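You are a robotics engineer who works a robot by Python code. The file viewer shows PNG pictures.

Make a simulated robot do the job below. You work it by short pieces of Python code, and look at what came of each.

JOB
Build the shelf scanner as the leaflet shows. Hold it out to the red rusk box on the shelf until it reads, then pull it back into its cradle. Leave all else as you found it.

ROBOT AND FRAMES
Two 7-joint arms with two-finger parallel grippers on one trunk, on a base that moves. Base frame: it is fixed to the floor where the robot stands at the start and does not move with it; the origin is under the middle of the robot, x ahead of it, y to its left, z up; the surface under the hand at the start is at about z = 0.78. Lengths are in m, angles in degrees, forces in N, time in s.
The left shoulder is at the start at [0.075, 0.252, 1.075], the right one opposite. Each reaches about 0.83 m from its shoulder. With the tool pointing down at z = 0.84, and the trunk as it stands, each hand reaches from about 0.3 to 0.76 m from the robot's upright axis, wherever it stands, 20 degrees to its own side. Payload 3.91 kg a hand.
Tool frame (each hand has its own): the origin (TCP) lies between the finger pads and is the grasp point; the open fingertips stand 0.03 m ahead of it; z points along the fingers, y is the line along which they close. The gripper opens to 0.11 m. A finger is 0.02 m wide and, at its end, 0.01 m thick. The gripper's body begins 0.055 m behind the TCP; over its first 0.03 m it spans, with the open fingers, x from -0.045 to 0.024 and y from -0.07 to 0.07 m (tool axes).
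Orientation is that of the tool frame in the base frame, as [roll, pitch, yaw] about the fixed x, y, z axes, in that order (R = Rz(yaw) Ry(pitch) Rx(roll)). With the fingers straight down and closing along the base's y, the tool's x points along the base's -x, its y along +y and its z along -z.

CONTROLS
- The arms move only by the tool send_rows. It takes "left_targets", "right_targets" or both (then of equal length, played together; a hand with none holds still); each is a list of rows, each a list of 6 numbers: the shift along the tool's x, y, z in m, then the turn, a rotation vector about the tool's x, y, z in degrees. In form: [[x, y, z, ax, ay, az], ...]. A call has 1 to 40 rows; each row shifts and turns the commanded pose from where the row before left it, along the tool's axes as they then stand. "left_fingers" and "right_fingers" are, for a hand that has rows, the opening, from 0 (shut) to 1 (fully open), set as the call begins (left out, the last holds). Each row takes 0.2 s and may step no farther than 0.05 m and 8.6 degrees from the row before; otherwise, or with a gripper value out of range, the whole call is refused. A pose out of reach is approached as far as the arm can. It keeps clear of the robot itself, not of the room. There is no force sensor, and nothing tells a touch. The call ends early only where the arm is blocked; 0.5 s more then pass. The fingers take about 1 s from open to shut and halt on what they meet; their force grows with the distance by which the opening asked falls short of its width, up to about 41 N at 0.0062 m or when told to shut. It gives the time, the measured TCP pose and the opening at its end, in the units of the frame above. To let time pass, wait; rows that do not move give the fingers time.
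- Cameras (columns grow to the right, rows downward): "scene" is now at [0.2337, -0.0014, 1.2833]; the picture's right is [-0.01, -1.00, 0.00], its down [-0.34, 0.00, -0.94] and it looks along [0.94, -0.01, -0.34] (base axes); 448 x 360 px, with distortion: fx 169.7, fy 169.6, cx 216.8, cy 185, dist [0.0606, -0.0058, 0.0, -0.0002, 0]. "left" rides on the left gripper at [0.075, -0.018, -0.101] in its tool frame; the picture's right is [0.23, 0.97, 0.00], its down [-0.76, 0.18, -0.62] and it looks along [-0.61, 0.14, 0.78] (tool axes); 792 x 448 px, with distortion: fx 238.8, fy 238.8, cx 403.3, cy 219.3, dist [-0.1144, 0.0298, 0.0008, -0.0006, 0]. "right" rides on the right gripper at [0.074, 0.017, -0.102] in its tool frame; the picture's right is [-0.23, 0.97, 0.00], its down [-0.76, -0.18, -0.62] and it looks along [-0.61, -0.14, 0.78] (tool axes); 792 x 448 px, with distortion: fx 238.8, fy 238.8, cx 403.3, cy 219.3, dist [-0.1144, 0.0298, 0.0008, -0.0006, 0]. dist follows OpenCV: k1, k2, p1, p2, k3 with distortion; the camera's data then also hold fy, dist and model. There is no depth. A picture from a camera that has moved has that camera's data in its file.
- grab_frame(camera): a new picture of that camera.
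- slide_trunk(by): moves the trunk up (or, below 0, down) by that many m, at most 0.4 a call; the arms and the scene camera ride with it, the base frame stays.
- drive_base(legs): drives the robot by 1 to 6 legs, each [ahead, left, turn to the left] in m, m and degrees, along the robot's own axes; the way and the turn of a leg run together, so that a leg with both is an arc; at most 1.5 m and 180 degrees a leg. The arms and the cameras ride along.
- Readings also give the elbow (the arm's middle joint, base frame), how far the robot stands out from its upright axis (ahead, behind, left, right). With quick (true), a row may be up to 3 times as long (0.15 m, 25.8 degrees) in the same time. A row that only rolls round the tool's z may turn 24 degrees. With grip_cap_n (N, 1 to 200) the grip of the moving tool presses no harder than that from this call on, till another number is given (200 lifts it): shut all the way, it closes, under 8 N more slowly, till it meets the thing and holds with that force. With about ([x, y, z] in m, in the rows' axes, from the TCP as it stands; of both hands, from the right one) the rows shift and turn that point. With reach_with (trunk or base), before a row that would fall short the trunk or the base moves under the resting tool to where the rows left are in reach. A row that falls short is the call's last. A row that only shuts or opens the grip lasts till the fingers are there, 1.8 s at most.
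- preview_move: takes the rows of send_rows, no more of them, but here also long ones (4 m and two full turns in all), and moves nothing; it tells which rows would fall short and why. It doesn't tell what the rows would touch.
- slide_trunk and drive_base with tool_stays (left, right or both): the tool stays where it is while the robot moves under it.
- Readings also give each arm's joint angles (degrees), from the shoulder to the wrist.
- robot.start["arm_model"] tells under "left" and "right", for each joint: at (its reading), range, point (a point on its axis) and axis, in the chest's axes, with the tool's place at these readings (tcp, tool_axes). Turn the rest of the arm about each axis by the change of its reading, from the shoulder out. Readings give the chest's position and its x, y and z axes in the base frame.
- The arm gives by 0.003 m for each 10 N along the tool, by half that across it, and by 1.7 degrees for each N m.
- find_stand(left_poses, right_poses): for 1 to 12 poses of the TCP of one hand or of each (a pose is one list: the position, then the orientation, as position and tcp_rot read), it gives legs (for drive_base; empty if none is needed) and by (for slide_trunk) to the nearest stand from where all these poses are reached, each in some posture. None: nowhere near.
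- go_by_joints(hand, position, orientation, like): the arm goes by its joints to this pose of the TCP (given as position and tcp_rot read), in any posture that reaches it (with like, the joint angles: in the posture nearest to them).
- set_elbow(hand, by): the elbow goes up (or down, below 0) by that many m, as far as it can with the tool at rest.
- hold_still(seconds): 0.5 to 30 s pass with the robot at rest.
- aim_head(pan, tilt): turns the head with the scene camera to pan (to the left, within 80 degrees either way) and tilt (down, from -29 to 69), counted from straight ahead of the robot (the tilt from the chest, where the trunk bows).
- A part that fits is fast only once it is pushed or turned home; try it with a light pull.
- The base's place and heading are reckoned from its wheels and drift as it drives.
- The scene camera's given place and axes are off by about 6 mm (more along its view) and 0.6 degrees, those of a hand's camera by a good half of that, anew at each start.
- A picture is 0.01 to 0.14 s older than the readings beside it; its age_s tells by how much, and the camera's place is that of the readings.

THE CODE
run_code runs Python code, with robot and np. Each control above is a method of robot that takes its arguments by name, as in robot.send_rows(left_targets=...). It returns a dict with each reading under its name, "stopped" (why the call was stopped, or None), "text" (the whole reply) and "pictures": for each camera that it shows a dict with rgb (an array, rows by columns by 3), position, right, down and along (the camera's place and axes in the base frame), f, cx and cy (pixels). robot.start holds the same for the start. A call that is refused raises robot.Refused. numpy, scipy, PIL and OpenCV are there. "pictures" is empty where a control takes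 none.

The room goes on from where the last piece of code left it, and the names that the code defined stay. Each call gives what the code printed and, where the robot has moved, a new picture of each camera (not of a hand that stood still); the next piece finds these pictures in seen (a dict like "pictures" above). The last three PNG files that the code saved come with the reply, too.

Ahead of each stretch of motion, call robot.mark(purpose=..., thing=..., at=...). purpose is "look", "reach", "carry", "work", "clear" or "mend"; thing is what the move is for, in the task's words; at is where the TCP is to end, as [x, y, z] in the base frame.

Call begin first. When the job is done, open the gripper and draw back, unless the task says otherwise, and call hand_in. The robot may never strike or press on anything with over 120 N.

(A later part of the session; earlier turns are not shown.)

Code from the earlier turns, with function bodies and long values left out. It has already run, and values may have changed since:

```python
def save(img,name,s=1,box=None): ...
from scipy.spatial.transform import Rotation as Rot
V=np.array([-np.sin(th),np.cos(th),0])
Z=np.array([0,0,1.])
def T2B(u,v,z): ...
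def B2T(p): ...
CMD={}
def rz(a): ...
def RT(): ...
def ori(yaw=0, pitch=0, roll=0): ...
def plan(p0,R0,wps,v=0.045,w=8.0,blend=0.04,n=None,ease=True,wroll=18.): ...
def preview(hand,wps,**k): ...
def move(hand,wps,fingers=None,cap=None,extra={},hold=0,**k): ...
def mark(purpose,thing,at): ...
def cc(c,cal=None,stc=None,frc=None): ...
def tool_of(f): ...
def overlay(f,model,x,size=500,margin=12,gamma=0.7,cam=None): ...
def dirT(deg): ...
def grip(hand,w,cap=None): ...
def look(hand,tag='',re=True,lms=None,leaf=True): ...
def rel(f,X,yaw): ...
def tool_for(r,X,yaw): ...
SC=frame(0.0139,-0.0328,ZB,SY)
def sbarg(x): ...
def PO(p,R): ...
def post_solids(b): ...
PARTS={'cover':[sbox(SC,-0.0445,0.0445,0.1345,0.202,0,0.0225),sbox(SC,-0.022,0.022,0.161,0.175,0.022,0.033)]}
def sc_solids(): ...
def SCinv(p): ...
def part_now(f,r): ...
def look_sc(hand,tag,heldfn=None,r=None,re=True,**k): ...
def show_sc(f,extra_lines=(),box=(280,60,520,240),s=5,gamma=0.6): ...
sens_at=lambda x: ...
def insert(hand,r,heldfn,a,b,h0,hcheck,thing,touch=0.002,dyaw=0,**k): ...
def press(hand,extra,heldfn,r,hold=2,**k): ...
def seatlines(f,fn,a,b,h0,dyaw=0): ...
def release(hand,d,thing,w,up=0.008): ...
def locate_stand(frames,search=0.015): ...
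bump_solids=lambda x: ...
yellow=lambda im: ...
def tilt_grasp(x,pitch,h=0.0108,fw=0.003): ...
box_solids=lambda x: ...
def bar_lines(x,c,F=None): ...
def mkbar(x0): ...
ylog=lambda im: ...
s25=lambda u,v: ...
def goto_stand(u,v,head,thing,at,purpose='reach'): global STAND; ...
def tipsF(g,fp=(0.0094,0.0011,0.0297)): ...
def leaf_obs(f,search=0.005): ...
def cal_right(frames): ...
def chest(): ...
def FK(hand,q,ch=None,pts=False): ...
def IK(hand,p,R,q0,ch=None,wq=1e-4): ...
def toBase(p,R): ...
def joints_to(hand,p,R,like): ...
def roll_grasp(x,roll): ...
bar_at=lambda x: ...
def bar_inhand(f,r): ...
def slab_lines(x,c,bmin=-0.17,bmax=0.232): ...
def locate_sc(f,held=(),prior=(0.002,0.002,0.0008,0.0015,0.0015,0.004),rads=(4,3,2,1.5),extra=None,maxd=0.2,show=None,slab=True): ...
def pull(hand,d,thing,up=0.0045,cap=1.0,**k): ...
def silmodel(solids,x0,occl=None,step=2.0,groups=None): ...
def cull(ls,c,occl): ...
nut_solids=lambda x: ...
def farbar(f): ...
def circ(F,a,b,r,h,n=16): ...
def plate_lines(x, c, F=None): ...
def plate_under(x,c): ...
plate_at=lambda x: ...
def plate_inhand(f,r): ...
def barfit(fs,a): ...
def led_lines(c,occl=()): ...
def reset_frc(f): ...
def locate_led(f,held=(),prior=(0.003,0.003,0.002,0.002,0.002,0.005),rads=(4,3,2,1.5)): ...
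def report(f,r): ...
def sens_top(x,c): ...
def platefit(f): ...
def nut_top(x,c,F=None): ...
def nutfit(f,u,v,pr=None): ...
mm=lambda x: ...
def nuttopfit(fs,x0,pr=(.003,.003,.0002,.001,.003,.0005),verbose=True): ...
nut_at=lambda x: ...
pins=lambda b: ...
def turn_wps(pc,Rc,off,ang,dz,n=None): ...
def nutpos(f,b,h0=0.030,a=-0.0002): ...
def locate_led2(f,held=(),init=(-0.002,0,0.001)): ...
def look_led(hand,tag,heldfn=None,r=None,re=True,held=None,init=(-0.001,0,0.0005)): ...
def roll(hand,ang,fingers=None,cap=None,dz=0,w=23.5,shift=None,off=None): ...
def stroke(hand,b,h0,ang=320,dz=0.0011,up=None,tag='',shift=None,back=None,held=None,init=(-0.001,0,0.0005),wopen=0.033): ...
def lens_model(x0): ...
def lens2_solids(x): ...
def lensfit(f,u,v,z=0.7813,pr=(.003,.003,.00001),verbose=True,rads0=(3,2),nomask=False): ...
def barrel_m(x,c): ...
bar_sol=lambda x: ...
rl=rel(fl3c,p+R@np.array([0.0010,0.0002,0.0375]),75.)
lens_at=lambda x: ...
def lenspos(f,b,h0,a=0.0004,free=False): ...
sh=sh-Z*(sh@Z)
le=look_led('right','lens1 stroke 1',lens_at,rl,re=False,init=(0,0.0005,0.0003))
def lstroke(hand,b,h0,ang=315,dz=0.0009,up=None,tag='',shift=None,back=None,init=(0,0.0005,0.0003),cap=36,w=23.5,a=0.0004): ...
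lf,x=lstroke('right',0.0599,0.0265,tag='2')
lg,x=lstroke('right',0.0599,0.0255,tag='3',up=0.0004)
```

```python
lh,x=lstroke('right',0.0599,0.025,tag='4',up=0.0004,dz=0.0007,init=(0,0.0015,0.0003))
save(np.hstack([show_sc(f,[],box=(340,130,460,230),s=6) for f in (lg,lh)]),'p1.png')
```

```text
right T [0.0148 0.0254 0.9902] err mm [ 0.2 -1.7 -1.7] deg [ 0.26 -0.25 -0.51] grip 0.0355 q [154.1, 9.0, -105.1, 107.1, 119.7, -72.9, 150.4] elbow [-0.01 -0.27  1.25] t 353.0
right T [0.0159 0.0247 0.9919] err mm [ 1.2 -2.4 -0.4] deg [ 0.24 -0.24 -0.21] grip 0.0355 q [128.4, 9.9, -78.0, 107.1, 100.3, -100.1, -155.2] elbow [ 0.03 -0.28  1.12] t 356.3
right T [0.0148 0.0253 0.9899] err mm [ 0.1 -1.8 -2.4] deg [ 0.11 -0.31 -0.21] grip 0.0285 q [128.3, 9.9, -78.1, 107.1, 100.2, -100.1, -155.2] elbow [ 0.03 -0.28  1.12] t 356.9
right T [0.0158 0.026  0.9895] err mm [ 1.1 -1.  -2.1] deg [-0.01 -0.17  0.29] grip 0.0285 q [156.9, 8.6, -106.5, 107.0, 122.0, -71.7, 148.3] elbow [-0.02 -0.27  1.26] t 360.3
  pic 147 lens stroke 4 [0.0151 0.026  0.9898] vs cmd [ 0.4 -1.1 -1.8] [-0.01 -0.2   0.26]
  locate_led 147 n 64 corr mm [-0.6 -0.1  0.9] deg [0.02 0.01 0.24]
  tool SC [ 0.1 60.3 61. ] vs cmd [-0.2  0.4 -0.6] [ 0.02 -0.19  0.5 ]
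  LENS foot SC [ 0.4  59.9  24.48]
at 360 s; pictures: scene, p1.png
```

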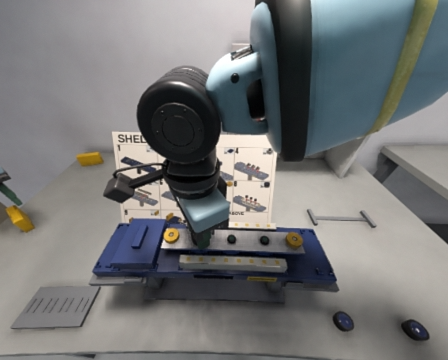

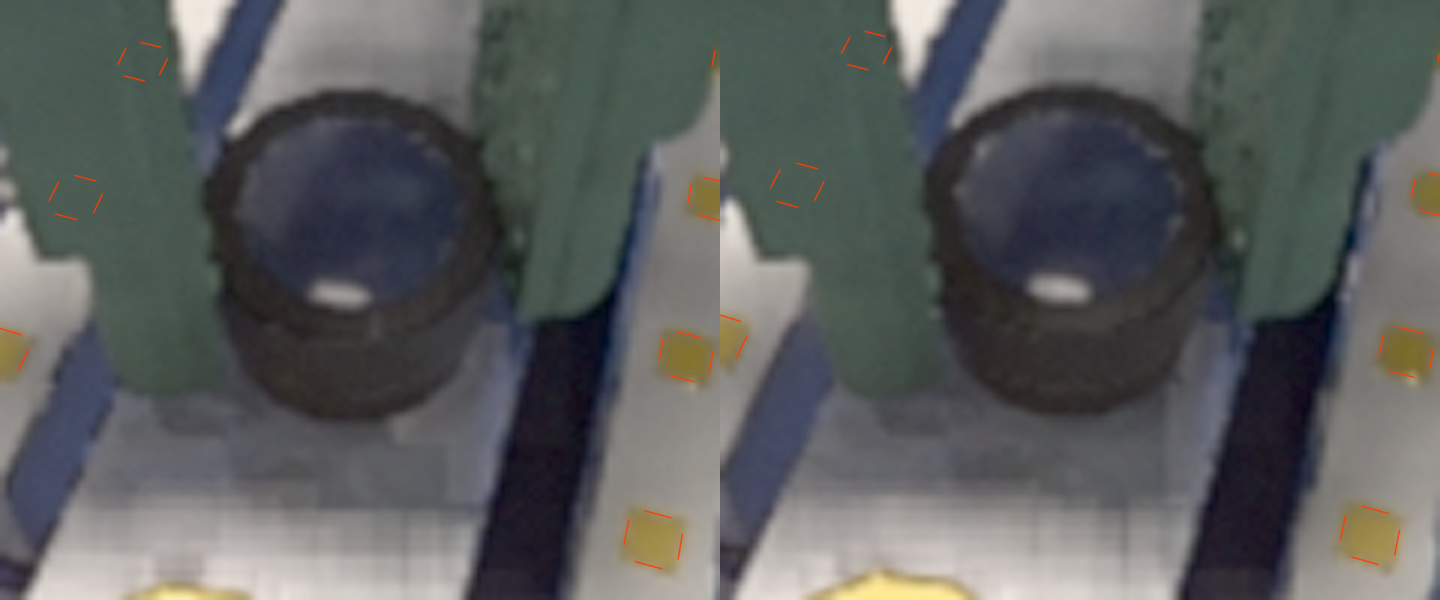

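```python
roll('right',-15,cap=200,fingers=0,w=7.5)
li=look_led('right','lens1 snug',re=False,held=lens_at(np.r_[B2T(SC(0,0.06,0.025)),0]),init=(0,0.001,0.0005)); x=lenspos(li,0.0599,0.025)
save(np.hstack([show_sc(f,[],box=(340,130,460,230),s=6,gamma=0.45) for f in (lh,li)]),'p1.png')
```

```text
right T [0.0158 0.026  0.9894] err mm [ 1.1 -1.  -2.2] deg [ 0.1  -0.28  0.49] grip 0.028 q [159.4, 7.8, -109.1, 107.1, 124.2, -69.3, 161.6] elbow [-0.02 -0.27  1.27] t 361.0
  pic 148 lens1 snug [0.0158 0.0257 0.99  ] vs cmd [ 1.2 -1.4 -1.7] [ 0.13 -0.31  0.44]
  locate_led 148 n 64 corr mm [-1.3  0.7  0.6] deg [-0.02  0.03  0.34]
  tool SC [ 0.2 60.2 61.1] vs cmd [-0.1  0.3 -0.5] [ 0.11 -0.28  0.78]
  LENS foot SC [ 0.41 59.9  24.93]
at 361 s; pictures: scene, right, p1.png
```

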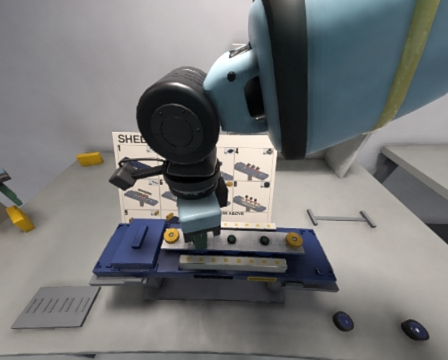

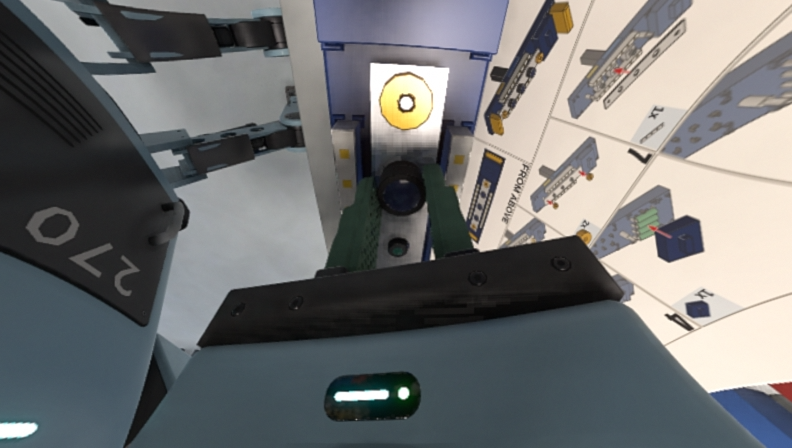

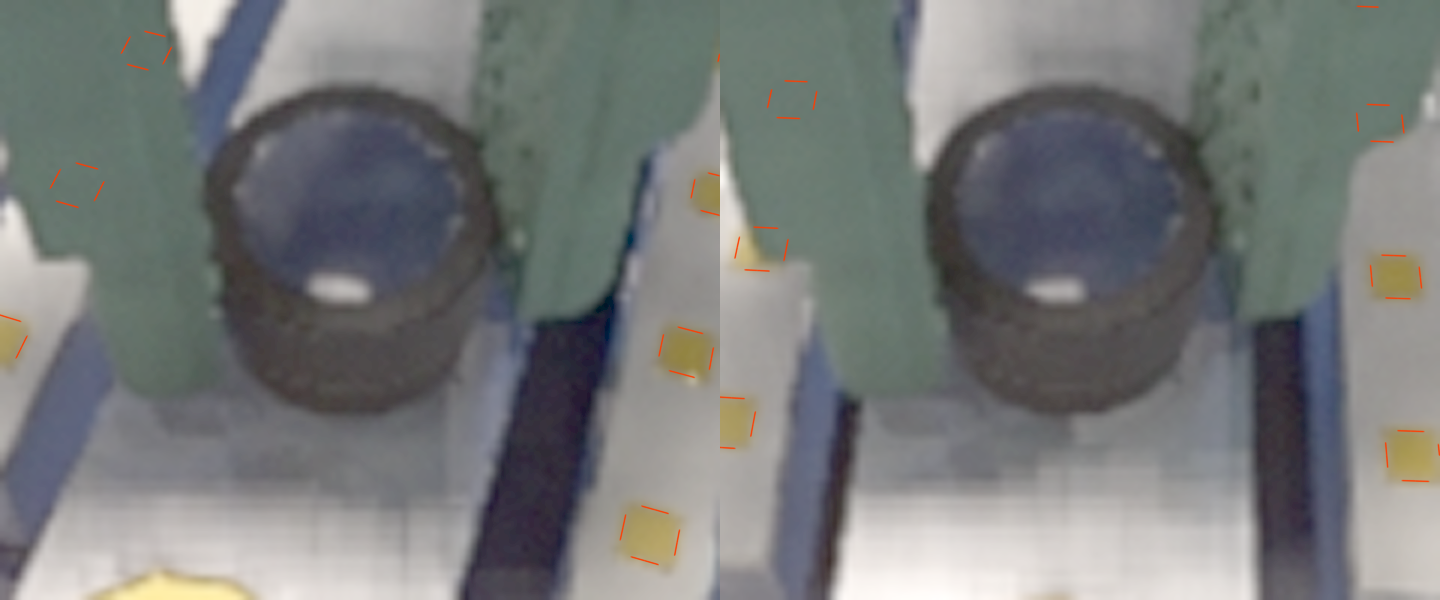

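```python
PARTS['l1']=lens_at(np.r_[B2T(SC(0.0004,0.06,0.025)),0])
p0,R0=CMD['right']
Rl=ori(85); XL2=(-0.070,-0.3975); hov=T2B(*XL2,0.852)
w=[(p0+Z*0.04,rz(5)@R0,0.012),(T2B(0.0,-0.10,1.04),ori(-25),0.05),(T2B(-0.05,-0.30,1.01),ori(40),0.06),(hov+Z*0.04,Rl,0.03),(hov,Rl)]
preview('right',w)
mark('clear','let go of lens',p0+Z*0.04)
grip('right',0.042,cap=36)
mark('reach','second lens',T2B(*XL2,0.8185))
move('right',w)
def lens_axis(f,x):
    p,R=tool_of(f); return T2B(*x[:3])-R[:,0]*0.00085
def pick_lens(uv,R,z=0.8185,tag=''):
    f=look('right',tag+' hover'); x=lensfit(f,*uv,rads0=(6,4,3))
    X=lens_axis(f,x); pg=X+Z*(z-0.7813)
    move('right',[(pg+Z*0.018,R,0.006),(pg,R)],v=0.014)
    f2=look('right',tag+' low'); x=lensfit(f2,*x[:2]); p,Rt=tool_of(f2); o=Rt.T@(lens_axis(f2,x)-p); print('  foot in tool',o)
    if abs(o[1])>0.0025 or abs(o[0])>0.003: return None,f2,x
    grip('right',0.0,cap=36)
    f3=look('right',tag+' gripped'); x=lensfit(f3,*x[:2]); p,Rt=tool_of(f3); print('  foot in tool',Rt.T@(lens_axis(f3,x)-p))
    return lens_axis(f3,x),f3,x
X,f3,x=pick_lens(XL2,Rl,tag='lens2')
save(overlay(f3,lens_model(x),x,size=500),'p1.png')
```

```text
23 rows: every row is in reach
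right T [0.0158 0.026  0.9894] err mm [ 1.1 -1.1 -2.2] deg [-0.   -0.3  -0.41] grip 0.0423 q [159.5, 7.7, -109.2, 107.1, 124.4, -69.2, 162.5] elbow [-0.02 -0.27  1.27] t 361.5
right T [-0.0713 -0.3986  0.8492] err mm [-1.3 -1.1 -2.8] deg [ 0.28 -0.23 -0.42] grip 0.0423 q [119.0, 99.2, -94.8, 141.7, 84.4, -84.8, -41.2] elbow [-0.31 -0.59  1.07] t 366.5
  pic 149 lens2 hover [-0.0709 -0.3983  0.8487] vs cmd [-0.9 -0.8 -3.3] [ 0.16 -0.19 -0.37]
  lens [ -70.4 -398.7  781.3   14.6   19.6   13.7    8.9   10.7]
right T [-0.0699 -0.3985  0.8182] err mm [ 0.4 -0.6 -0.3] deg [ 0.18 -0.22 -0.02] grip 0.0423 q [114.9, 97.9, -98.0, 140.5, 79.1, -79.7, -40.9] elbow [-0.31 -0.59  1.07] t 367.6
  pic 150 lens2 low [-0.0698 -0.3983  0.8181] vs cmd [ 0.5 -0.5 -0.4] [ 0.16 -0.17 -0.  ]
  lens [ -70.5 -399.1  781.3   14.5   19.6   13.5    8.9   10.6]
  foot in tool [0.0001 0.0007 0.0368]
right T [-0.0699 -0.3985  0.8182] err mm [-0.1 -0.2  0.1] deg [ 0.02 -0.14 -0.02] grip 0.0286 q [114.9, 97.9, -98.0, 140.5, 79.1, -79.7, -40.9] elbow [-0.31 -0.59  1.07] t 368.6
  pic 151 lens2 gripped [-0.0697 -0.3983  0.8181] vs cmd [ 0. -0.  0.] [-0.01 -0.06 -0.01]
  lens [ -70.  -399.1  781.3   14.5   19.6   13.5    8.9   10.6]
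  foot in tool [0.0001 0.0004 0.0368]
at 369 s; pictures: scene, right, p1.png
```

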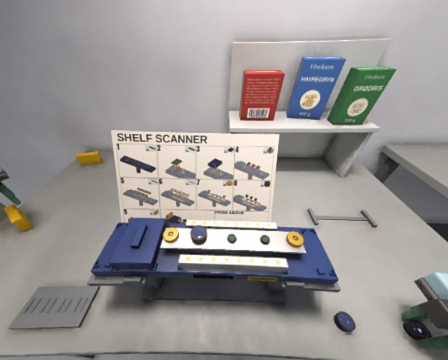

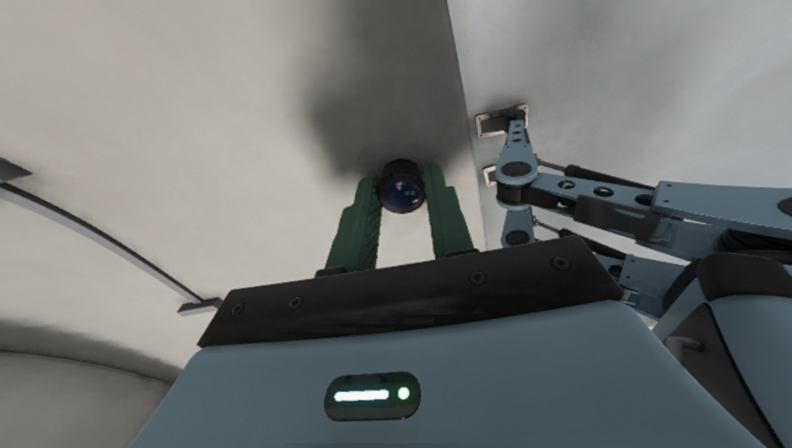

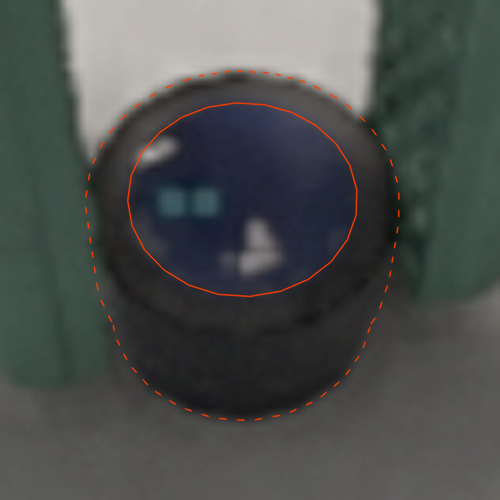

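```python
def place_lens(rl,b,yaw,w0,a=0.0004,init=(-0.0005,0.001,0.0005)):
    pe,Re=tool_for(rl,SC(a,b,0.0249),yaw)
    w=w0(pe,Re)+[(pe+Z*0.036-V*0.01,Re,0.01),(pe+Z*0.016,Re)]
    preview('right',w)
    mark('carry','lens',pe)
    move('right',w)
    f=look_led('right','lens above',lens_at,rl,init=init)
    move('right',[(pe+Z*0.010,Re,0.002),(pe+Z*0.008,Re)],v=0.005)
    f=look_led('right','lens over barrel',lens_at,rl,init=init)
    e=SCinv(T2B(*part_now(f,rl)[:3]))-np.array([a,b,0])
    if np.hypot(*e[:2])>0.0018: return f,False
    mark('work','set lens on its barrel',pe)
    move('right',[(pe+Z*0.007,Re,0.001),(pe+Z*0.0,Re)],v=0.003,hold=1)
    f=look_led('right','lens on barrel',lens_at,rl,re=False,init=init)
    return f,True
p,R=tool_of(f3)
rl2=rel(f3,p+R@np.array([0.0001,0.0002,0.0368]),85.)
lc2,ok=place_lens(rl2,0.0,200.,lambda pe,Re:[(p+Z*0.07,R,0.03),(T2B(-0.035,-0.31,1.02),ori(135),0.06),(pe+Z*0.042-V*0.08,ori(180),0.04)])
x=lenspos(lc2,0.0,0.028)
save(show_sc(lc2,lens_model(x)(x,cc(lc2)),box=(300,110,500,240),s=6),'p1.png')
```

```text
18 rows: every row is in reach
right T [ 0.0135 -0.0312  1.0085] err mm [-0.8  1.5  0.8] deg [-0.14  0.3  -0.01] grip 0.0286 q [134.0, 20.1, -79.9, 113.6, 107.0, -98.3, -103.5] elbow [ 0.02 -0.34  1.14] t 372.7
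  pic 152 lens above [ 0.0142 -0.0311  1.0077] vs cmd [-0.1  1.6  0. ] [-0.14  0.22  0.  ]
  locate_led 152 n 56 corr mm [ 0.4 -0.2  0.6] deg [-0.05  0.    0.31]
  tool SC [ 0.2  2.4 78.8] vs cmd [-0.2  2.4  1.1] [-0.19  0.23  0.31]
  part SC [ 0.1  2.2 42. ] yaw -159.24 tilt [ 0.1  -0.28]
right T [ 0.0145 -0.0346  0.9991] err mm [ 0.2 -1.9 -0.6] deg [ 0.   -0.07 -0.31] grip 0.0286 q [133.1, 20.7, -81.2, 114.9, 105.5, -96.8, -103.0] elbow [ 0.02 -0.34  1.14] t 373.5
  pic 153 lens over barrel [ 0.0139 -0.0344  0.9987] vs cmd [-0.4 -1.6 -1. ] [-0.02 -0.12 -0.36]
  locate_led 153 n 60 corr mm [0.3 1.2 0.4] deg [0.01 0.01 0.31]
  tool SC [-0.2  0.6 69.7] vs cmd [-0.6  0.5 -0. ] [-0.02 -0.11 -0.05]
  part SC [-0.1  0.5 32.9] yaw -159.6 tilt [0.05 0.1 ]
right T [ 0.0147 -0.0344  0.9964] err mm [ 0.4 -1.7  4.7] deg [ 0.   -0.07 -0.31] grip 0.0286 q [132.7, 20.8, -81.4, 115.0, 105.0, -96.7, -103.2] elbow [ 0.02 -0.34  1.14] t 374.5
  pic 154 lens on barrel [ 0.0156 -0.0342  0.996 ] vs cmd [ 1.3 -1.4  4.3] [-0.04 -0.14 -0.39]
  locate_led 154 n 63 corr mm [-0.5  1.  -0.1] deg [0.01 0.03 0.34]
  tool SC [ 0.6  0.6 66.4] vs cmd [0.3 0.6 4.7] [-0.03 -0.1  -0.04]
  part SC [ 0.7  0.6 29.6] yaw -159.59 tilt [0.06 0.09]
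  LENS foot SC [ 0.4   0.03 28.  ]
at 375 s; pictures: scene, right, p1.png
```

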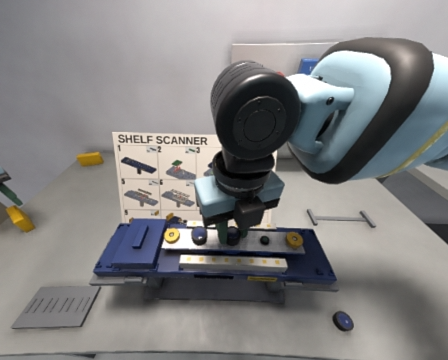

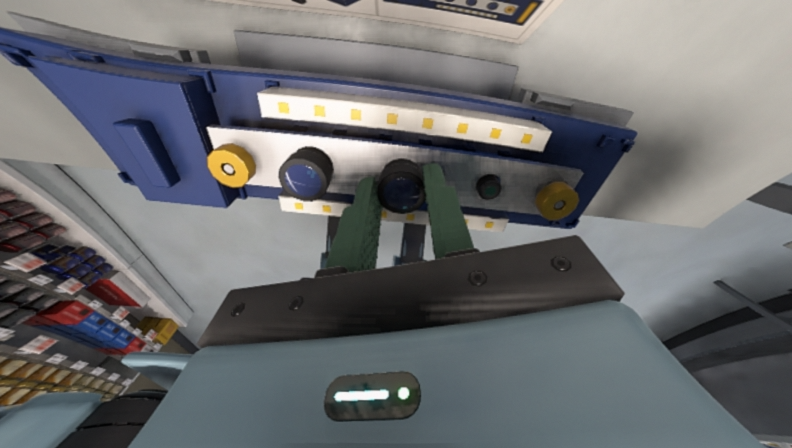

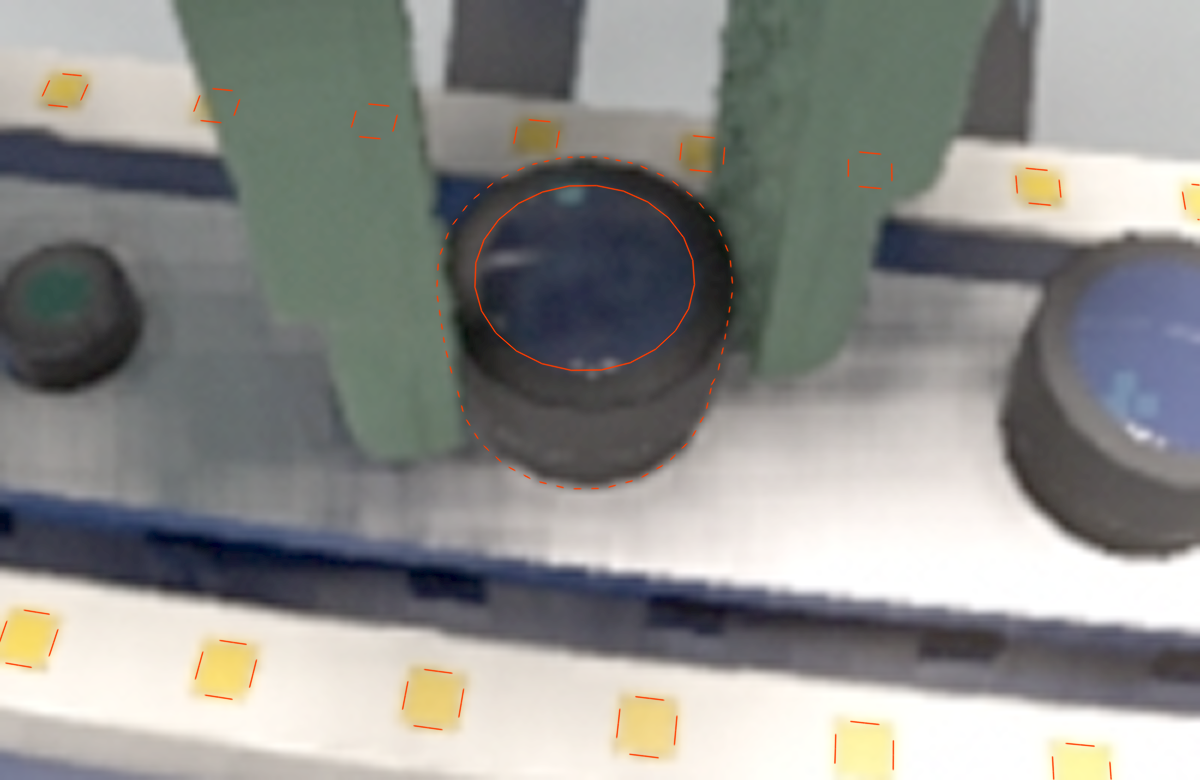

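```python
mark('work','screw second lens onto its barrel',SC(0,0,0.062))
roll('right',-40,dz=0.001,w=10)
roll('right',-222,w=20)
le2=look_led('right','lens2 stroke 1',lens_at,rl2,re=False,init=(-0.0005,0.001,0.0005))
x=lenspos(le2,0.0,0.027)
save(show_sc(le2,lens_model(x)(x,cc(le2)),box=(300,60,500,240),s=6),'p1.png')
```

```text
right T [ 0.0148 -0.0347  0.9963] err mm [ 0.5 -2.   3.6] deg [ 0.08  0.11 -0.31] grip 0.0286 q [134.3, 21.3, -84.3, 115.2, 105.8, -93.8, -64.0] elbow [ 0.01 -0.34  1.16] t 375.9
right T [ 0.0142 -0.0344  0.9955] err mm [-0.1 -1.7  2.8] deg [ 0.16 -0.18 -0.01] grip 0.0286 q [154.4, 19.6, -105.2, 115.3, 117.9, -74.8, 150.4] elbow [-0.02 -0.33  1.25] t 378.7
  pic 155 lens2 stroke 1 [ 0.0146 -0.0345  0.995 ] vs cmd [ 0.3 -1.8  2.3] [ 0.14 -0.1  -0.09]
  locate_led 155 n 64 corr mm [-0.3  1.4  0. ] deg [-0.01 -0.01  0.33]
  tool SC [-0.1  0.7 65.5] vs cmd [-0.5  0.7  2.8] [ 0.13 -0.11  0.24]
  part SC [-0.   1.1 28.7] yaw -61.31 tilt [0.24 0.47]
  LENS foot SC [ 0.39 -0.   26.06]
at 379 s; pictures: scene, right, p1.png
```

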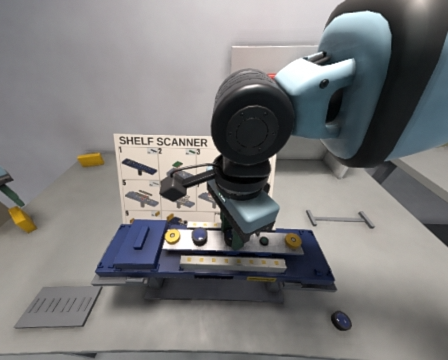

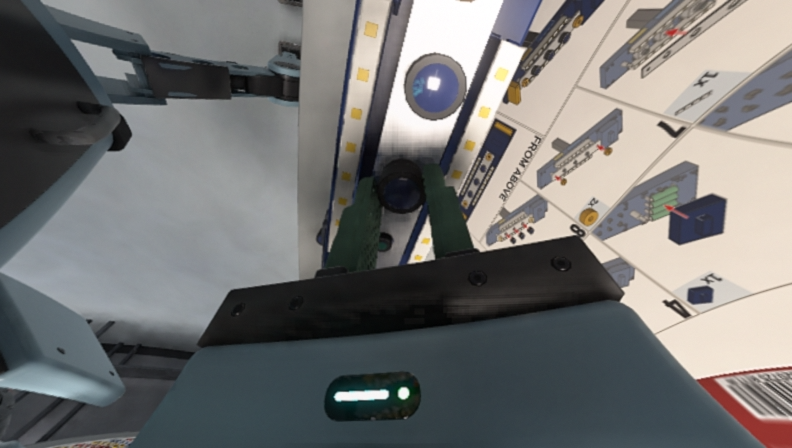

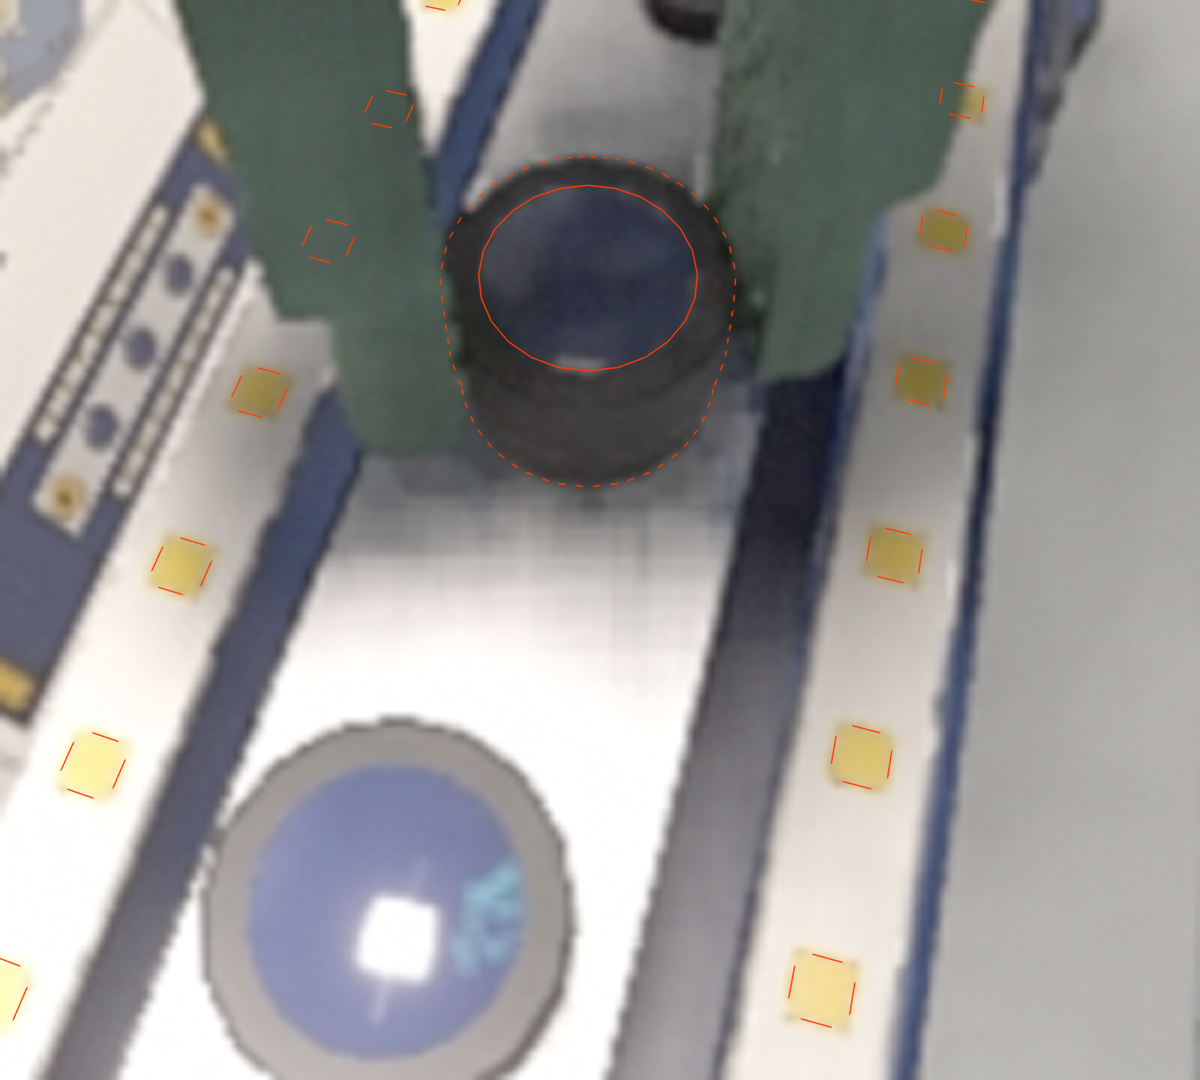

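```python
lf2,x=lstroke('right',0.0006,0.0265,tag='2b',shift=V*0.0004,init=(-0.0005,0.001,0.0005),a=0.0002)
lg2,x=lstroke('right',0.0006,0.0257,tag='3b',up=0.0003,init=(-0.0005,0.001,0.0005),a=0.0002)
```

```text
right T [ 0.0142 -0.0341  0.9906] err mm [-0.1 -1.4 -2.1] deg [ 0.07 -0.23 -0.01] grip 0.0356 q [154.2, 19.6, -105.4, 115.6, 117.5, -74.5, 150.8] elbow [-0.02 -0.33  1.25] t 379.5
right T [ 0.015  -0.0342  0.9928] err mm [ 0.8 -1.8 -0.8] deg [-0.26  0.11 -0.21] grip 0.0356 q [126.9, 19.9, -76.7, 115.1, 101.8, -101.4, -155.1] elbow [ 0.02 -0.34  1.12] t 382.8
right T [ 0.0149 -0.0339  0.993 ] err mm [ 0.6 -1.6 -0.6] deg [-0.26  0.11 -0.11] grip 0.0284 q [126.9, 19.9, -76.6, 115.1, 101.8, -101.4, -155.1] elbow [ 0.02 -0.34  1.12] t 383.5
right T [ 0.0136 -0.0343  0.9918] err mm [-0.7 -2.  -0.9] deg [ 0.02 -0.14 -0.71] grip 0.0284 q [154.0, 19.6, -105.0, 115.4, 117.4, -75.0, 151.2] elbow [-0.02 -0.33  1.25] t 386.7
  pic 156 lens stroke 2b [ 0.0137 -0.0336  0.9923] vs cmd [-0.6 -1.3 -0.4] [ 0.   -0.1  -0.72]
  locate_led 156 n 64 corr mm [0.7 0.5 0.2] deg [-0.01  0.01  0.47]
  tool SC [ 0.   0.7 63.1] vs cmd [-0.3  0.2  0.4] [-0.01 -0.09 -0.24]
  LENS foot SC [ 0.2   0.6  26.05]
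right T [ 0.015  -0.0348  0.9909] err mm [ 0.7 -2.4 -1.8] deg [ 0.02 -0.14 -0.41] grip 0.0354 q [153.8, 19.6, -105.0, 115.5, 117.2, -74.9, 151.1] elbow [-0.02 -0.33  1.25] t 387.3
right T [ 0.0151 -0.0348  0.991 ] err mm [ 0.8 -2.5 -2. ] deg [0.16 0.09 0.09] grip 0.0354 q [124.2, 19.9, -75.3, 115.5, 100.0, -102.5, -155.3] elbow [ 0.02 -0.34  1.11] t 390.6
right T [ 0.0147 -0.0347  0.991 ] err mm [ 0.4 -2.3 -2. ] deg [ 0.03  0.02 -0.31] grip 0.0286 q [124.1, 19.9, -75.4, 115.5, 100.0, -102.5, -154.9] elbow [ 0.02 -0.34  1.11] t 391.3
right T [ 0.0138 -0.036   0.9898] err mm [-0.5 -3.6 -2.3] deg [-0.25 -0.06 -0.51] grip 0.0286 q [153.2, 19.7, -104.6, 115.4, 116.8, -75.5, 151.5] elbow [-0.02 -0.34  1.24] t 394.5
  pic 157 lens stroke 3b [ 0.0142 -0.0351  0.9901] vs cmd [-0.1 -2.7 -2. ] [-0.11 -0.02 -0.6 ]
  locate_led 157 n 64 corr mm [0.6 1.3 1. ] deg [-0.   -0.01  0.18]
  tool SC [ 0.4  0.1 61.6] vs cmd [ 0.  -0.4 -0.5] [-0.11 -0.03 -0.42]
  LENS foot SC [ 0.2  0.6 25.5]
at 395 s; pictures: scene, right
```

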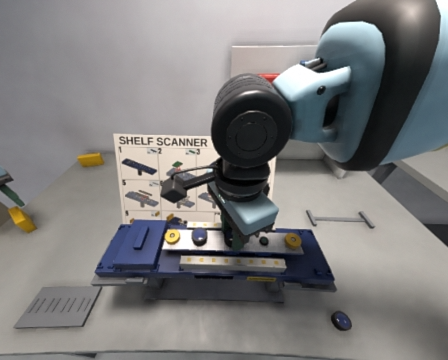

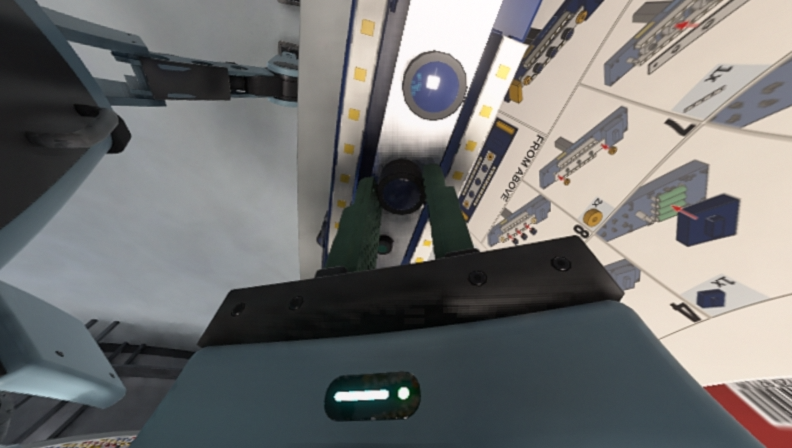

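```python
lh2,x=lstroke('right',0.0006,0.025,ang=310,tag='4b',up=0.0006,dz=0.0007,init=(0,0.0015,0.0005),a=0.0002,cap=200,w=20)
save(np.hstack([show_sc(f,[],box=(340,130,460,230),s=6,gamma=0.45) for f in (lg2,lh2)]),'p1.png')
```

```text
right T [ 0.0141 -0.0352  0.9896] err mm [-0.2 -2.9 -2.5] deg [-0.11 -0.1  -0.21] grip 0.0354 q [153.0, 19.6, -104.6, 115.4, 116.7, -75.4, 151.3] elbow [-0.01 -0.34  1.25] t 395.1
right T [ 0.015  -0.0339  0.9916] err mm [ 0.7 -1.5 -1.1] deg [ 0.11 -0.13 -0.31] grip 0.0354 q [124.0, 19.7, -75.7, 115.5, 99.6, -102.3, -149.8] elbow [ 0.03 -0.33  1.11] t 398.5
right T [ 0.0152 -0.0339  0.9915] err mm [ 0.9 -1.6 -1.2] deg [-0.08 -0.05 -0.21] grip 0.0284 q [124.0, 19.7, -75.7, 115.5, 99.6, -102.3, -149.8] elbow [ 0.03 -0.33  1.11] t 399.0
right T [ 0.014  -0.0348  0.9894] err mm [-0.3 -2.5 -2.6] deg [ 0.07 -0.01  0.39] grip 0.0284 q [153.0, 19.6, -105.4, 115.6, 116.6, -74.5, 150.4] elbow [-0.02 -0.34  1.25] t 402.8
  pic 158 lens stroke 4b [ 0.0146 -0.0348  0.99  ] vs cmd [ 0.3 -2.4 -2. ] [0.1  0.03 0.33]
  locate_led 158 n 64 corr mm [-0.4  0.5  0.3] deg [0.01 0.   0.27]
  tool SC [ 0.4  0.  60.7] vs cmd [-0.  -0.4 -1.3] [0.11 0.03 0.6 ]
  LENS foot SC [ 0.18  0.6  24.85]
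at 403 s; pictures: scene, p1.png
```

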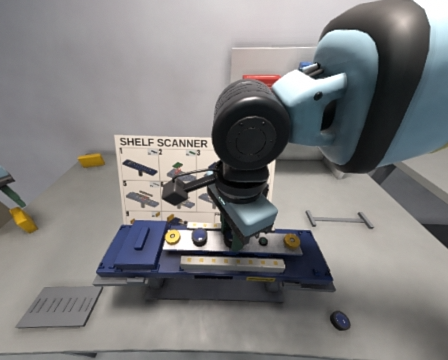

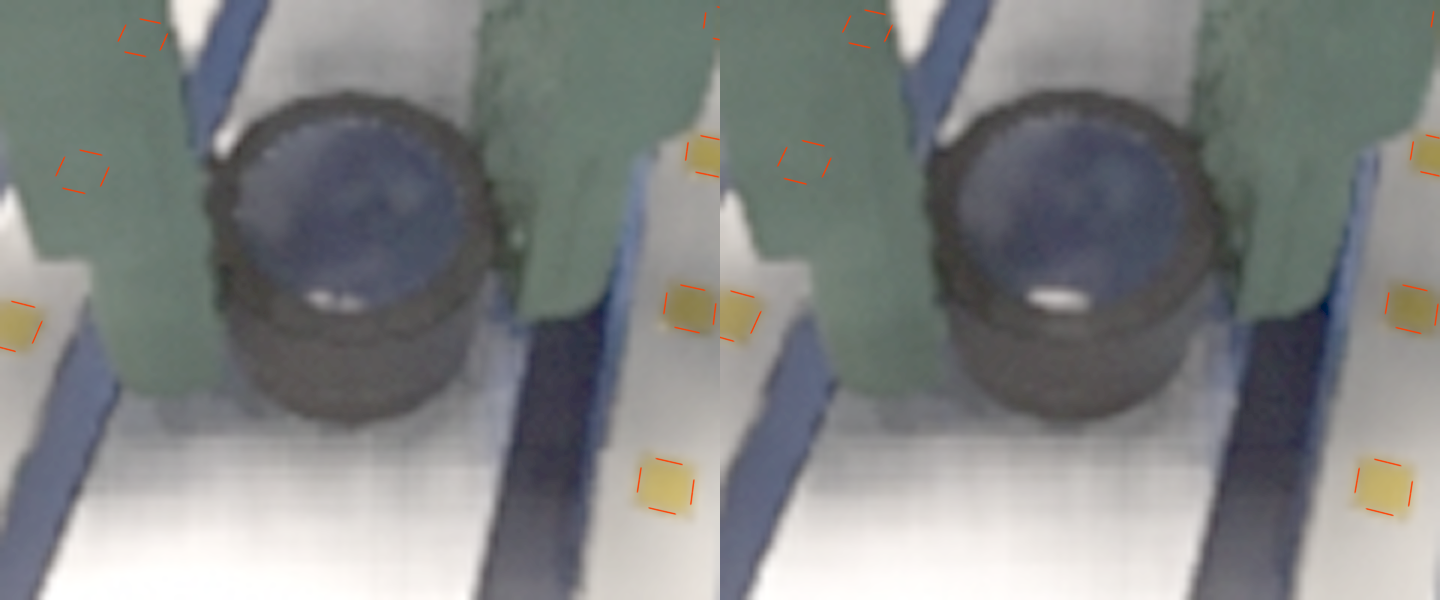

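```python
PARTS['l2']=lens_at(np.r_[B2T(SC(0.0003,0.0004,0.025)),0])
def boxpts(x0,x1,y0,y1,z0,z1,s=0.008):
    g=[np.linspace(a,b,max(2,int(np.ceil((b-a)/s))+1)) for a,b in((x0,x1),(y0,y1),(z0,z1))]
    P=np.stack(np.meshgrid(*g,indexing='ij'),-1).reshape(-1,3)
    m=np.zeros(len(P),bool)
    for k in range(3): m|=(P[:,k]==g[k][0])|(P[:,k]==g[k][-1])
    return P[m]
def gripper_pts(hand,w=0.042):
    sy=1 if hand=='right' else -1
    ph=np.arange(24)*np.pi/12
    cyl=np.concatenate([np.c_[0.055*np.cos(ph),0.055*np.sin(ph),np.full(24,z)] for z in np.arange(-0.25,-0.125,0.01)])
    return dict(fing=np.r_[boxpts(-.01,.01,w/2,w/2+.018,-.055,.008),boxpts(-.01,.01,-w/2-.018,-w/2,-.055,.008),boxpts(-.01,.01,w/2,w/2+.01,.008,.03),boxpts(-.01,.01,-w/2-.01,-w/2,.008,.03)],
      body=np.r_[boxpts(-.045,.024,-.07,.07,-.085,-.055),boxpts(-.05,.04,-.07,.07,-.13,-.085)],wrist=cyl,cam=boxpts(0.05,0.105,sy*0.017-.025,sy*0.017+.025,-.135,-.085))
def boxdist(P,b):
    lo=np.array(b[0::2]);hi=np.array(b[1::2]); d=np.maximum(lo-P,P-hi); return np.where((d<0).all(1),d.max(1),np.linalg.norm(np.maximum(d,0),axis=1)).min()
def toT(P): return (P-T2B(0,0,0))@RT()
def clearance(hand,p,R,boxes,w=0.042):
    G=gripper_pts(hand,w); return {k:round(min(boxdist(toT(p+P@R.T),b) for b in boxes)*1e3) for k,P in G.items()}
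OB=[(-0.047,0.07,-0.22,0.22,0.90,0.935),(-0.03,0.06,-0.16,0.2,0.93,0.976)]
XL3=T2B(-0.065,-0.2685,0.7813)
print(toT(XL3[None]))
for yaw in (90,105,120):
    for pitch in (10,15,20,25):
        R=ori(yaw,pitch); p=XL3+Z*0.0145-R[:,2]*0.0215
        wr=B2T(p-0.19*R[:,2]); print(yaw,pitch,clearance('right',p,R,OB),'wrist d',round(np.linalg.norm(wr-np.array([-0.295,-0.252,1.075])),3))
```

```text
[[-0.065  -0.2685  0.7813]]
90 10 {'fing': 59, 'body': 18, 'wrist': 30, 'cam': 117} wrist d 0.246
90 15 {'fing': 65, 'body': 28, 'wrist': 42, 'cam': 126} wrist d 0.252
90 20 {'fing': 71, 'body': 36, 'wrist': 55, 'cam': 134} wrist d 0.259
90 25 {'fing': 78, 'body': 43, 'wrist': 68, 'cam': 142} wrist d 0.268
105 10 {'fing': 50, 'body': 1, 'wrist': 28, 'cam': 112} wrist d 0.255
105 15 {'fing': 56, 'body': 10, 'wrist': 40, 'cam': 121} wrist d 0.265
105 20 {'fing': 62, 'body': 20, 'wrist': 51, 'cam': 129} wrist d 0.275
105 25 {'fing': 68, 'body': 27, 'wrist': 64, 'cam': 137} wrist d 0.287
120 10 {'fing': 42, 'body': -12, 'wrist': 25, 'cam': 103} wrist d 0.263
120 15 {'fing': 47, 'body': -4, 'wrist': 35, 'cam': 111} wrist d 0.276
120 20 {'fing': 52, 'body': 4, 'wrist': 45, 'cam': 119} wrist d 0.289
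120 25 {'fing': 58, 'body': 12, 'wrist': 56, 'cam': 126} wrist d 0.303
at 403 s; pictures: none, as the robot has not moved
```

```python
def pathclear(hand,wps,boxes,w=0.042,start=None):
    p0,R0=start or CMD[hand]; rows,end=plan(p0,R0,wps); p,R=p0.copy(),R0.copy(); o=[]
    for r in rows:
        p=p+R@np.array(r[:3]); R=R@Rot.from_rotvec(np.radians(r[3:])).as_matrix(); o.append(min(clearance(hand,p,R,boxes,w).values()))
    return o
Rl3=ori(100,22); pg3=XL3+Z*0.0148-Rl3[:,2]*0.0215; hov=pg3-Rl3[:,2]*0.035
p0,R0=CMD['right']
w=[(p0+Z*0.04,rz(5)@R0,0.012),(T2B(0.005,-0.14,1.04),ori(-10),0.05),(T2B(-0.03,-0.30,1.0),ori(65,10),0.05),(hov-Rl3[:,2]*0.06,Rl3,0.03),(hov,Rl3)]
preview('right',w+[(pg3,Rl3)]); print(pathclear('right',w+[(pg3,Rl3)],OB))
```

```text
25 rows: every row is in reach
[8, 27, 28, 29, 31, 31, 31, 29, 27, 24, 21, 27, 40, 48, 47, 48, 51, 57, 64, 70, 68, 63, 40, 29, 28]
at 403 s; pictures: scene
```

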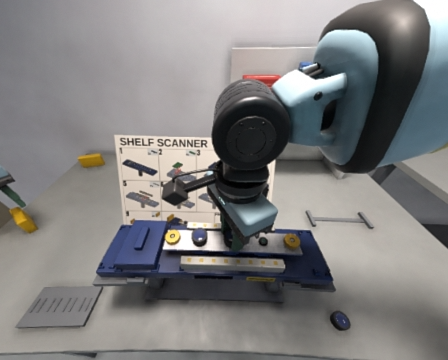

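```python
mark('clear','let go of second lens',p0+Z*0.04)
grip('right',0.042,cap=36)
mark('reach','third lens',pg3)
move('right',w)
f=look('right','lens3rd hover'); x=lensfit(f,-0.065,-0.2685,rads0=(6,4,3))
X=T2B(*x[:3])+dirT(100)*0.0004; pg3=X+Z*0.0148-Rl3[:,2]*0.0215
move('right',[(pg3-Rl3[:,2]*0.018,Rl3,0.006),(pg3,Rl3)],v=0.014)
f2=look('right','lens3rd low'); x2=lensfit(f2,*x[:2]); p,Rt=tool_of(f2); print('ring centre in tool',Rt.T@(T2B(*x2[:3])+Z*0.0148-p))
save(np.hstack([overlay(f,lens_model(x),x,size=500),overlay(f2,lens_model(x2),x2,size=500,margin=20)]),'p1.png')
```

```text
right T [ 0.014  -0.0349  0.9894] err mm [-0.2 -2.6 -2.6] deg [ 0.11 -0.1  -0.21] grip 0.0424 q [153.0, 19.6, -105.4, 115.6, 116.6, -74.5, 151.0] elbow [-0.02 -0.33  1.25] t 403.3
right T [-0.0626 -0.2895  0.8445] err mm [-1.3 -0.2 -4. ] deg [-0.11  0.07 -0.38] grip 0.0424 q [111.6, 88.9, -93.5, 140.7, 96.7, -67.3, -51.0] elbow [-0.26 -0.58  1.07] t 408.6
  pic 159 lens3rd hover [-0.063  -0.2897  0.8447] vs cmd [-1.7 -0.3 -3.8] [-0.13  0.1  -0.43]
  lens [ -64.5 -268.   781.3   14.6   19.6   13.7    8.9   10.9]
right T [-0.0626 -0.2768  0.818 ] err mm [ 0.6 -1.2  2. ] deg [-0.23  0.15  0.15] grip 0.0424 q [107.8, 85.5, -95.8, 140.2, 91.0, -63.4, -48.6] elbow [-0.24 -0.58  1.06] t 409.7
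  pic 160 lens3rd low [-0.0623 -0.2772  0.8178] vs cmd [ 0.9 -1.7  1.8] [-0.21  0.09  0.07]
  lens [ -63.5 -268.2  781.3   14.7   19.6   13.7    8.9   10.7]
ring centre in tool [-0.0003 -0.0004  0.0235]
at 410 s; pictures: scene, right, p1.png
```

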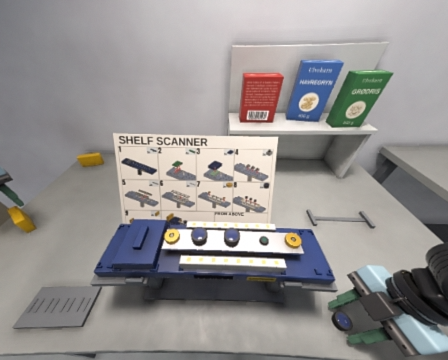

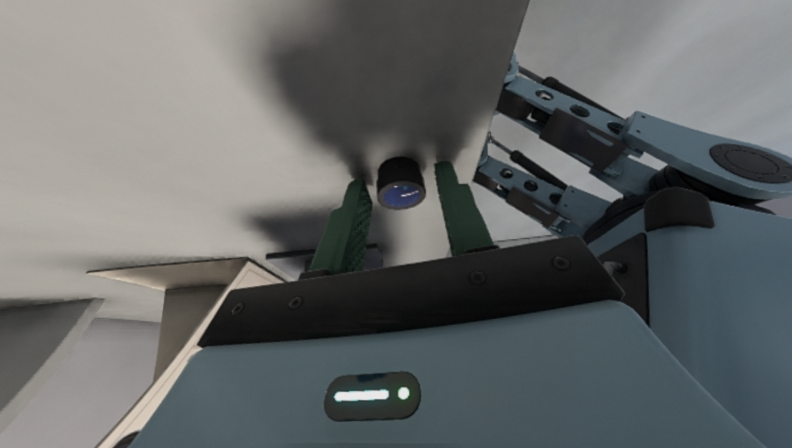

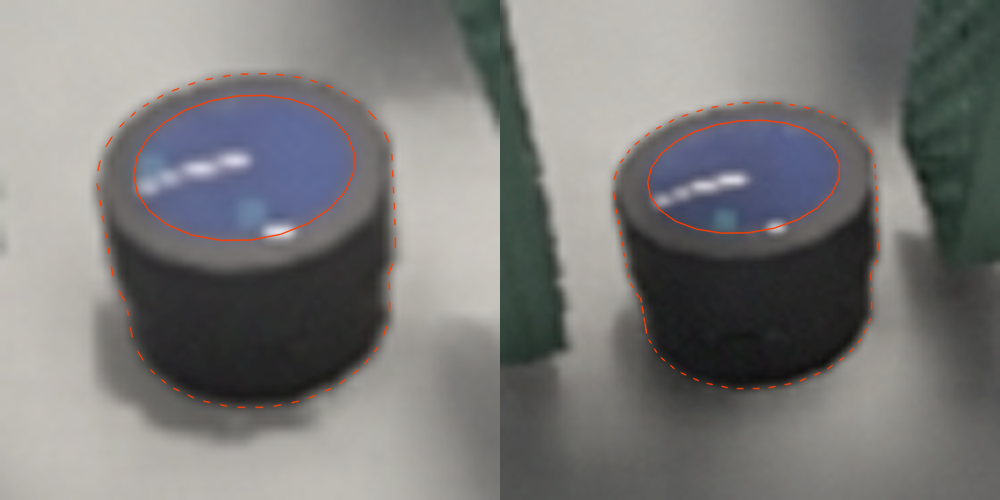

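```python
grip('right',0.0,cap=36)
f3=look('right','lens3rd gripped'); x3=lensfit(f3,*x2[:2]); p,R=tool_of(f3)
X=T2B(*x3[:3])+dirT(100)*0.0011-Z*0.0006; o=R.T@(X-p); print('foot in tool',o); o[1]*=0.3
rl3=rel(f3,p+R@o,100.)
pe,Re=tool_for(rl3,SC(0.0003,-0.0598,0.0249),100.)
w=[(p-R[:,2]*0.07,R,0.03),(T2B(-0.035,-0.325,0.96),R,0.05),(T2B(-0.005,-0.25,1.025),Re,0.04),(pe+Z*0.036-V*0.01,Re,0.01),(pe+Z*0.016,Re)]
preview('right',w); print(pathclear('right',w,OB,w=0.029))
print(clearance('right',pe,Re,[(-0.001,0.029,-0.157,-0.128,0.93,0.969)],w=0.036))
```

```text
right T [-0.0627 -0.2769  0.8182] err mm [-0.4  0.3  0.4] deg [-0.02  0.06  0.08] grip 0.0285 q [107.8, 85.5, -95.8, 140.2, 91.0, -63.4, -48.6] elbow [-0.24 -0.58  1.06] t 410.7
  pic 161 lens3rd gripped [-0.0624 -0.2773  0.818 ] vs cmd [-0.1 -0.1  0.2] [ 0.   -0.   -0.01]
  lens [ -64.4 -268.4  781.3   14.6   19.6   13.6    8.9   10.7]
foot in tool [0.0044 0.0003 0.0384]
11 rows: every row is in reach
[32, 48, 69, 70, 56, 56, 44, 22, 20, 14, 1]
{'fing': 19, 'body': 65, 'wrist': 131, 'cam': 86}
at 411 s; pictures: scene, right
```

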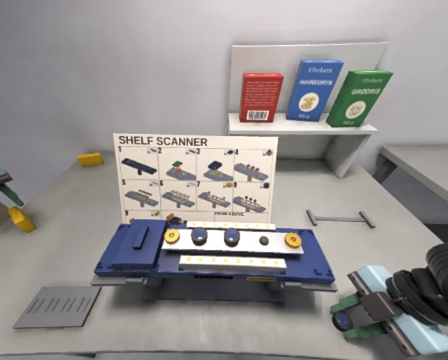

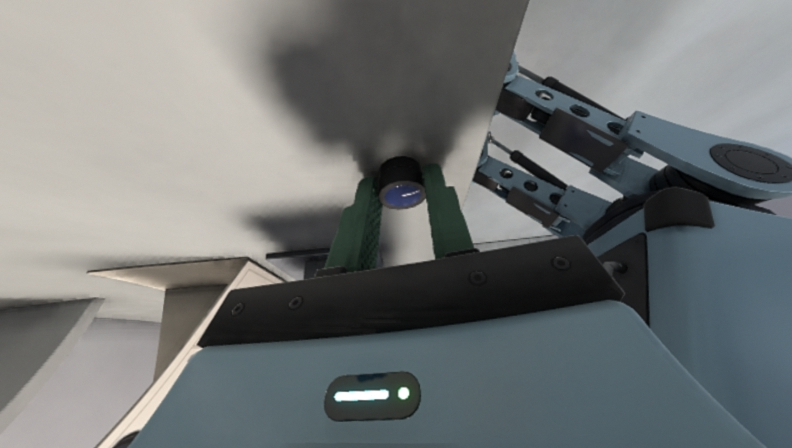

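```python
lc3,ok=place_lens(rl3,-0.0598,100.,lambda pe,Re:[(p-R[:,2]*0.07,R,0.03),(T2B(-0.035,-0.325,0.96),R,0.05),(T2B(-0.005,-0.25,1.03),Re,0.04)],a=0.0003,init=(0,0.001,0.0005))
x=lenspos(lc3,-0.0598,0.028,a=0.0003)
x=lenspos(lc3,-0.0598,0.028,a=0.0003,free=True)
save(show_sc(lc3,lens_model(x)(x,cc(lc3)),box=(300,110,500,260),s=6),'p1.png')
```

```text
11 rows: every row is in reach
right T [ 0.0134 -0.1044  1.0083] err mm [-2.3 -1.8  0.1] deg [ 0.44 -0.23  0.04] grip 0.0285 q [129.8, 45.9, -79.5, 125.7, 111.5, -78.7, -18.0] elbow [-0.04 -0.47  1.13] t 413.3
  pic 162 lens above [ 0.0138 -0.1042  1.0085] vs cmd [-1.9 -1.6  0.3] [ 0.39 -0.21  0.  ]
  locate_led 162 n 64 corr mm [-1.   0.9  0.8] deg [-0.   -0.01  0.29]
  tool SC [ -0.6 -69.5  79.8] vs cmd [-2.9  0.3  1.6] [ 0.39 -0.22  0.29]
  part SC [ -2.5 -59.3  42.6] yaw 100.74 tilt [-0.29 -0.34]
right T [ 0.0169 -0.1044  0.9997] err mm [ 1.2 -1.8 -0.5] deg [-0.09 -0.13 -0.39] grip 0.0285 q [129.0, 45.8, -80.3, 125.5, 110.1, -78.5, -17.9] elbow [-0.04 -0.47  1.12] t 414.5
  pic 163 lens over barrel [ 0.0174 -0.1048  0.9999] vs cmd [ 1.7 -2.2 -0.3] [-0.13 -0.16 -0.47]
  locate_led 163 n 64 corr mm [-0.9  1.   0.3] deg [-0.02 -0.05  0.16]
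  tool SC [  3.1 -69.9  70.6] vs cmd [ 0.8 -0.2  0.5] [-0.14 -0.21 -0.31]
  part SC [  1.3 -60.   33.3] yaw 100.14 tilt [-0.18  0.18]
right T [ 0.0163 -0.1046  0.995 ] err mm [ 0.6 -2.1  2.8] deg [-0.02  0.07  0.19] grip 0.0285 q [128.2, 45.8, -80.5, 125.6, 109.6, -78.2, -18.4] elbow [-0.04 -0.47  1.12] t 415.8
  pic 164 lens on barrel [ 0.0163 -0.1046  0.9948] vs cmd [ 0.6 -2.   2.6] [-0.09  0.07  0.16]
  locate_led 164 n 64 corr mm [-0.5  0.7  0. ] deg [0.01 0.   0.15]
  tool SC [  2.4 -70.1  65.3] vs cmd [ 0.1 -0.3  3.2] [-0.08  0.07  0.31]
  part SC [  0.3 -60.2  28.1] yaw 100.76 tilt [0.08 0.07]
  LENS foot SC [  0.3  -59.8   27.48]
  LENS foot SC [  0.36 -60.81  28.25]
at 416 s; pictures: scene, right, p1.png
```

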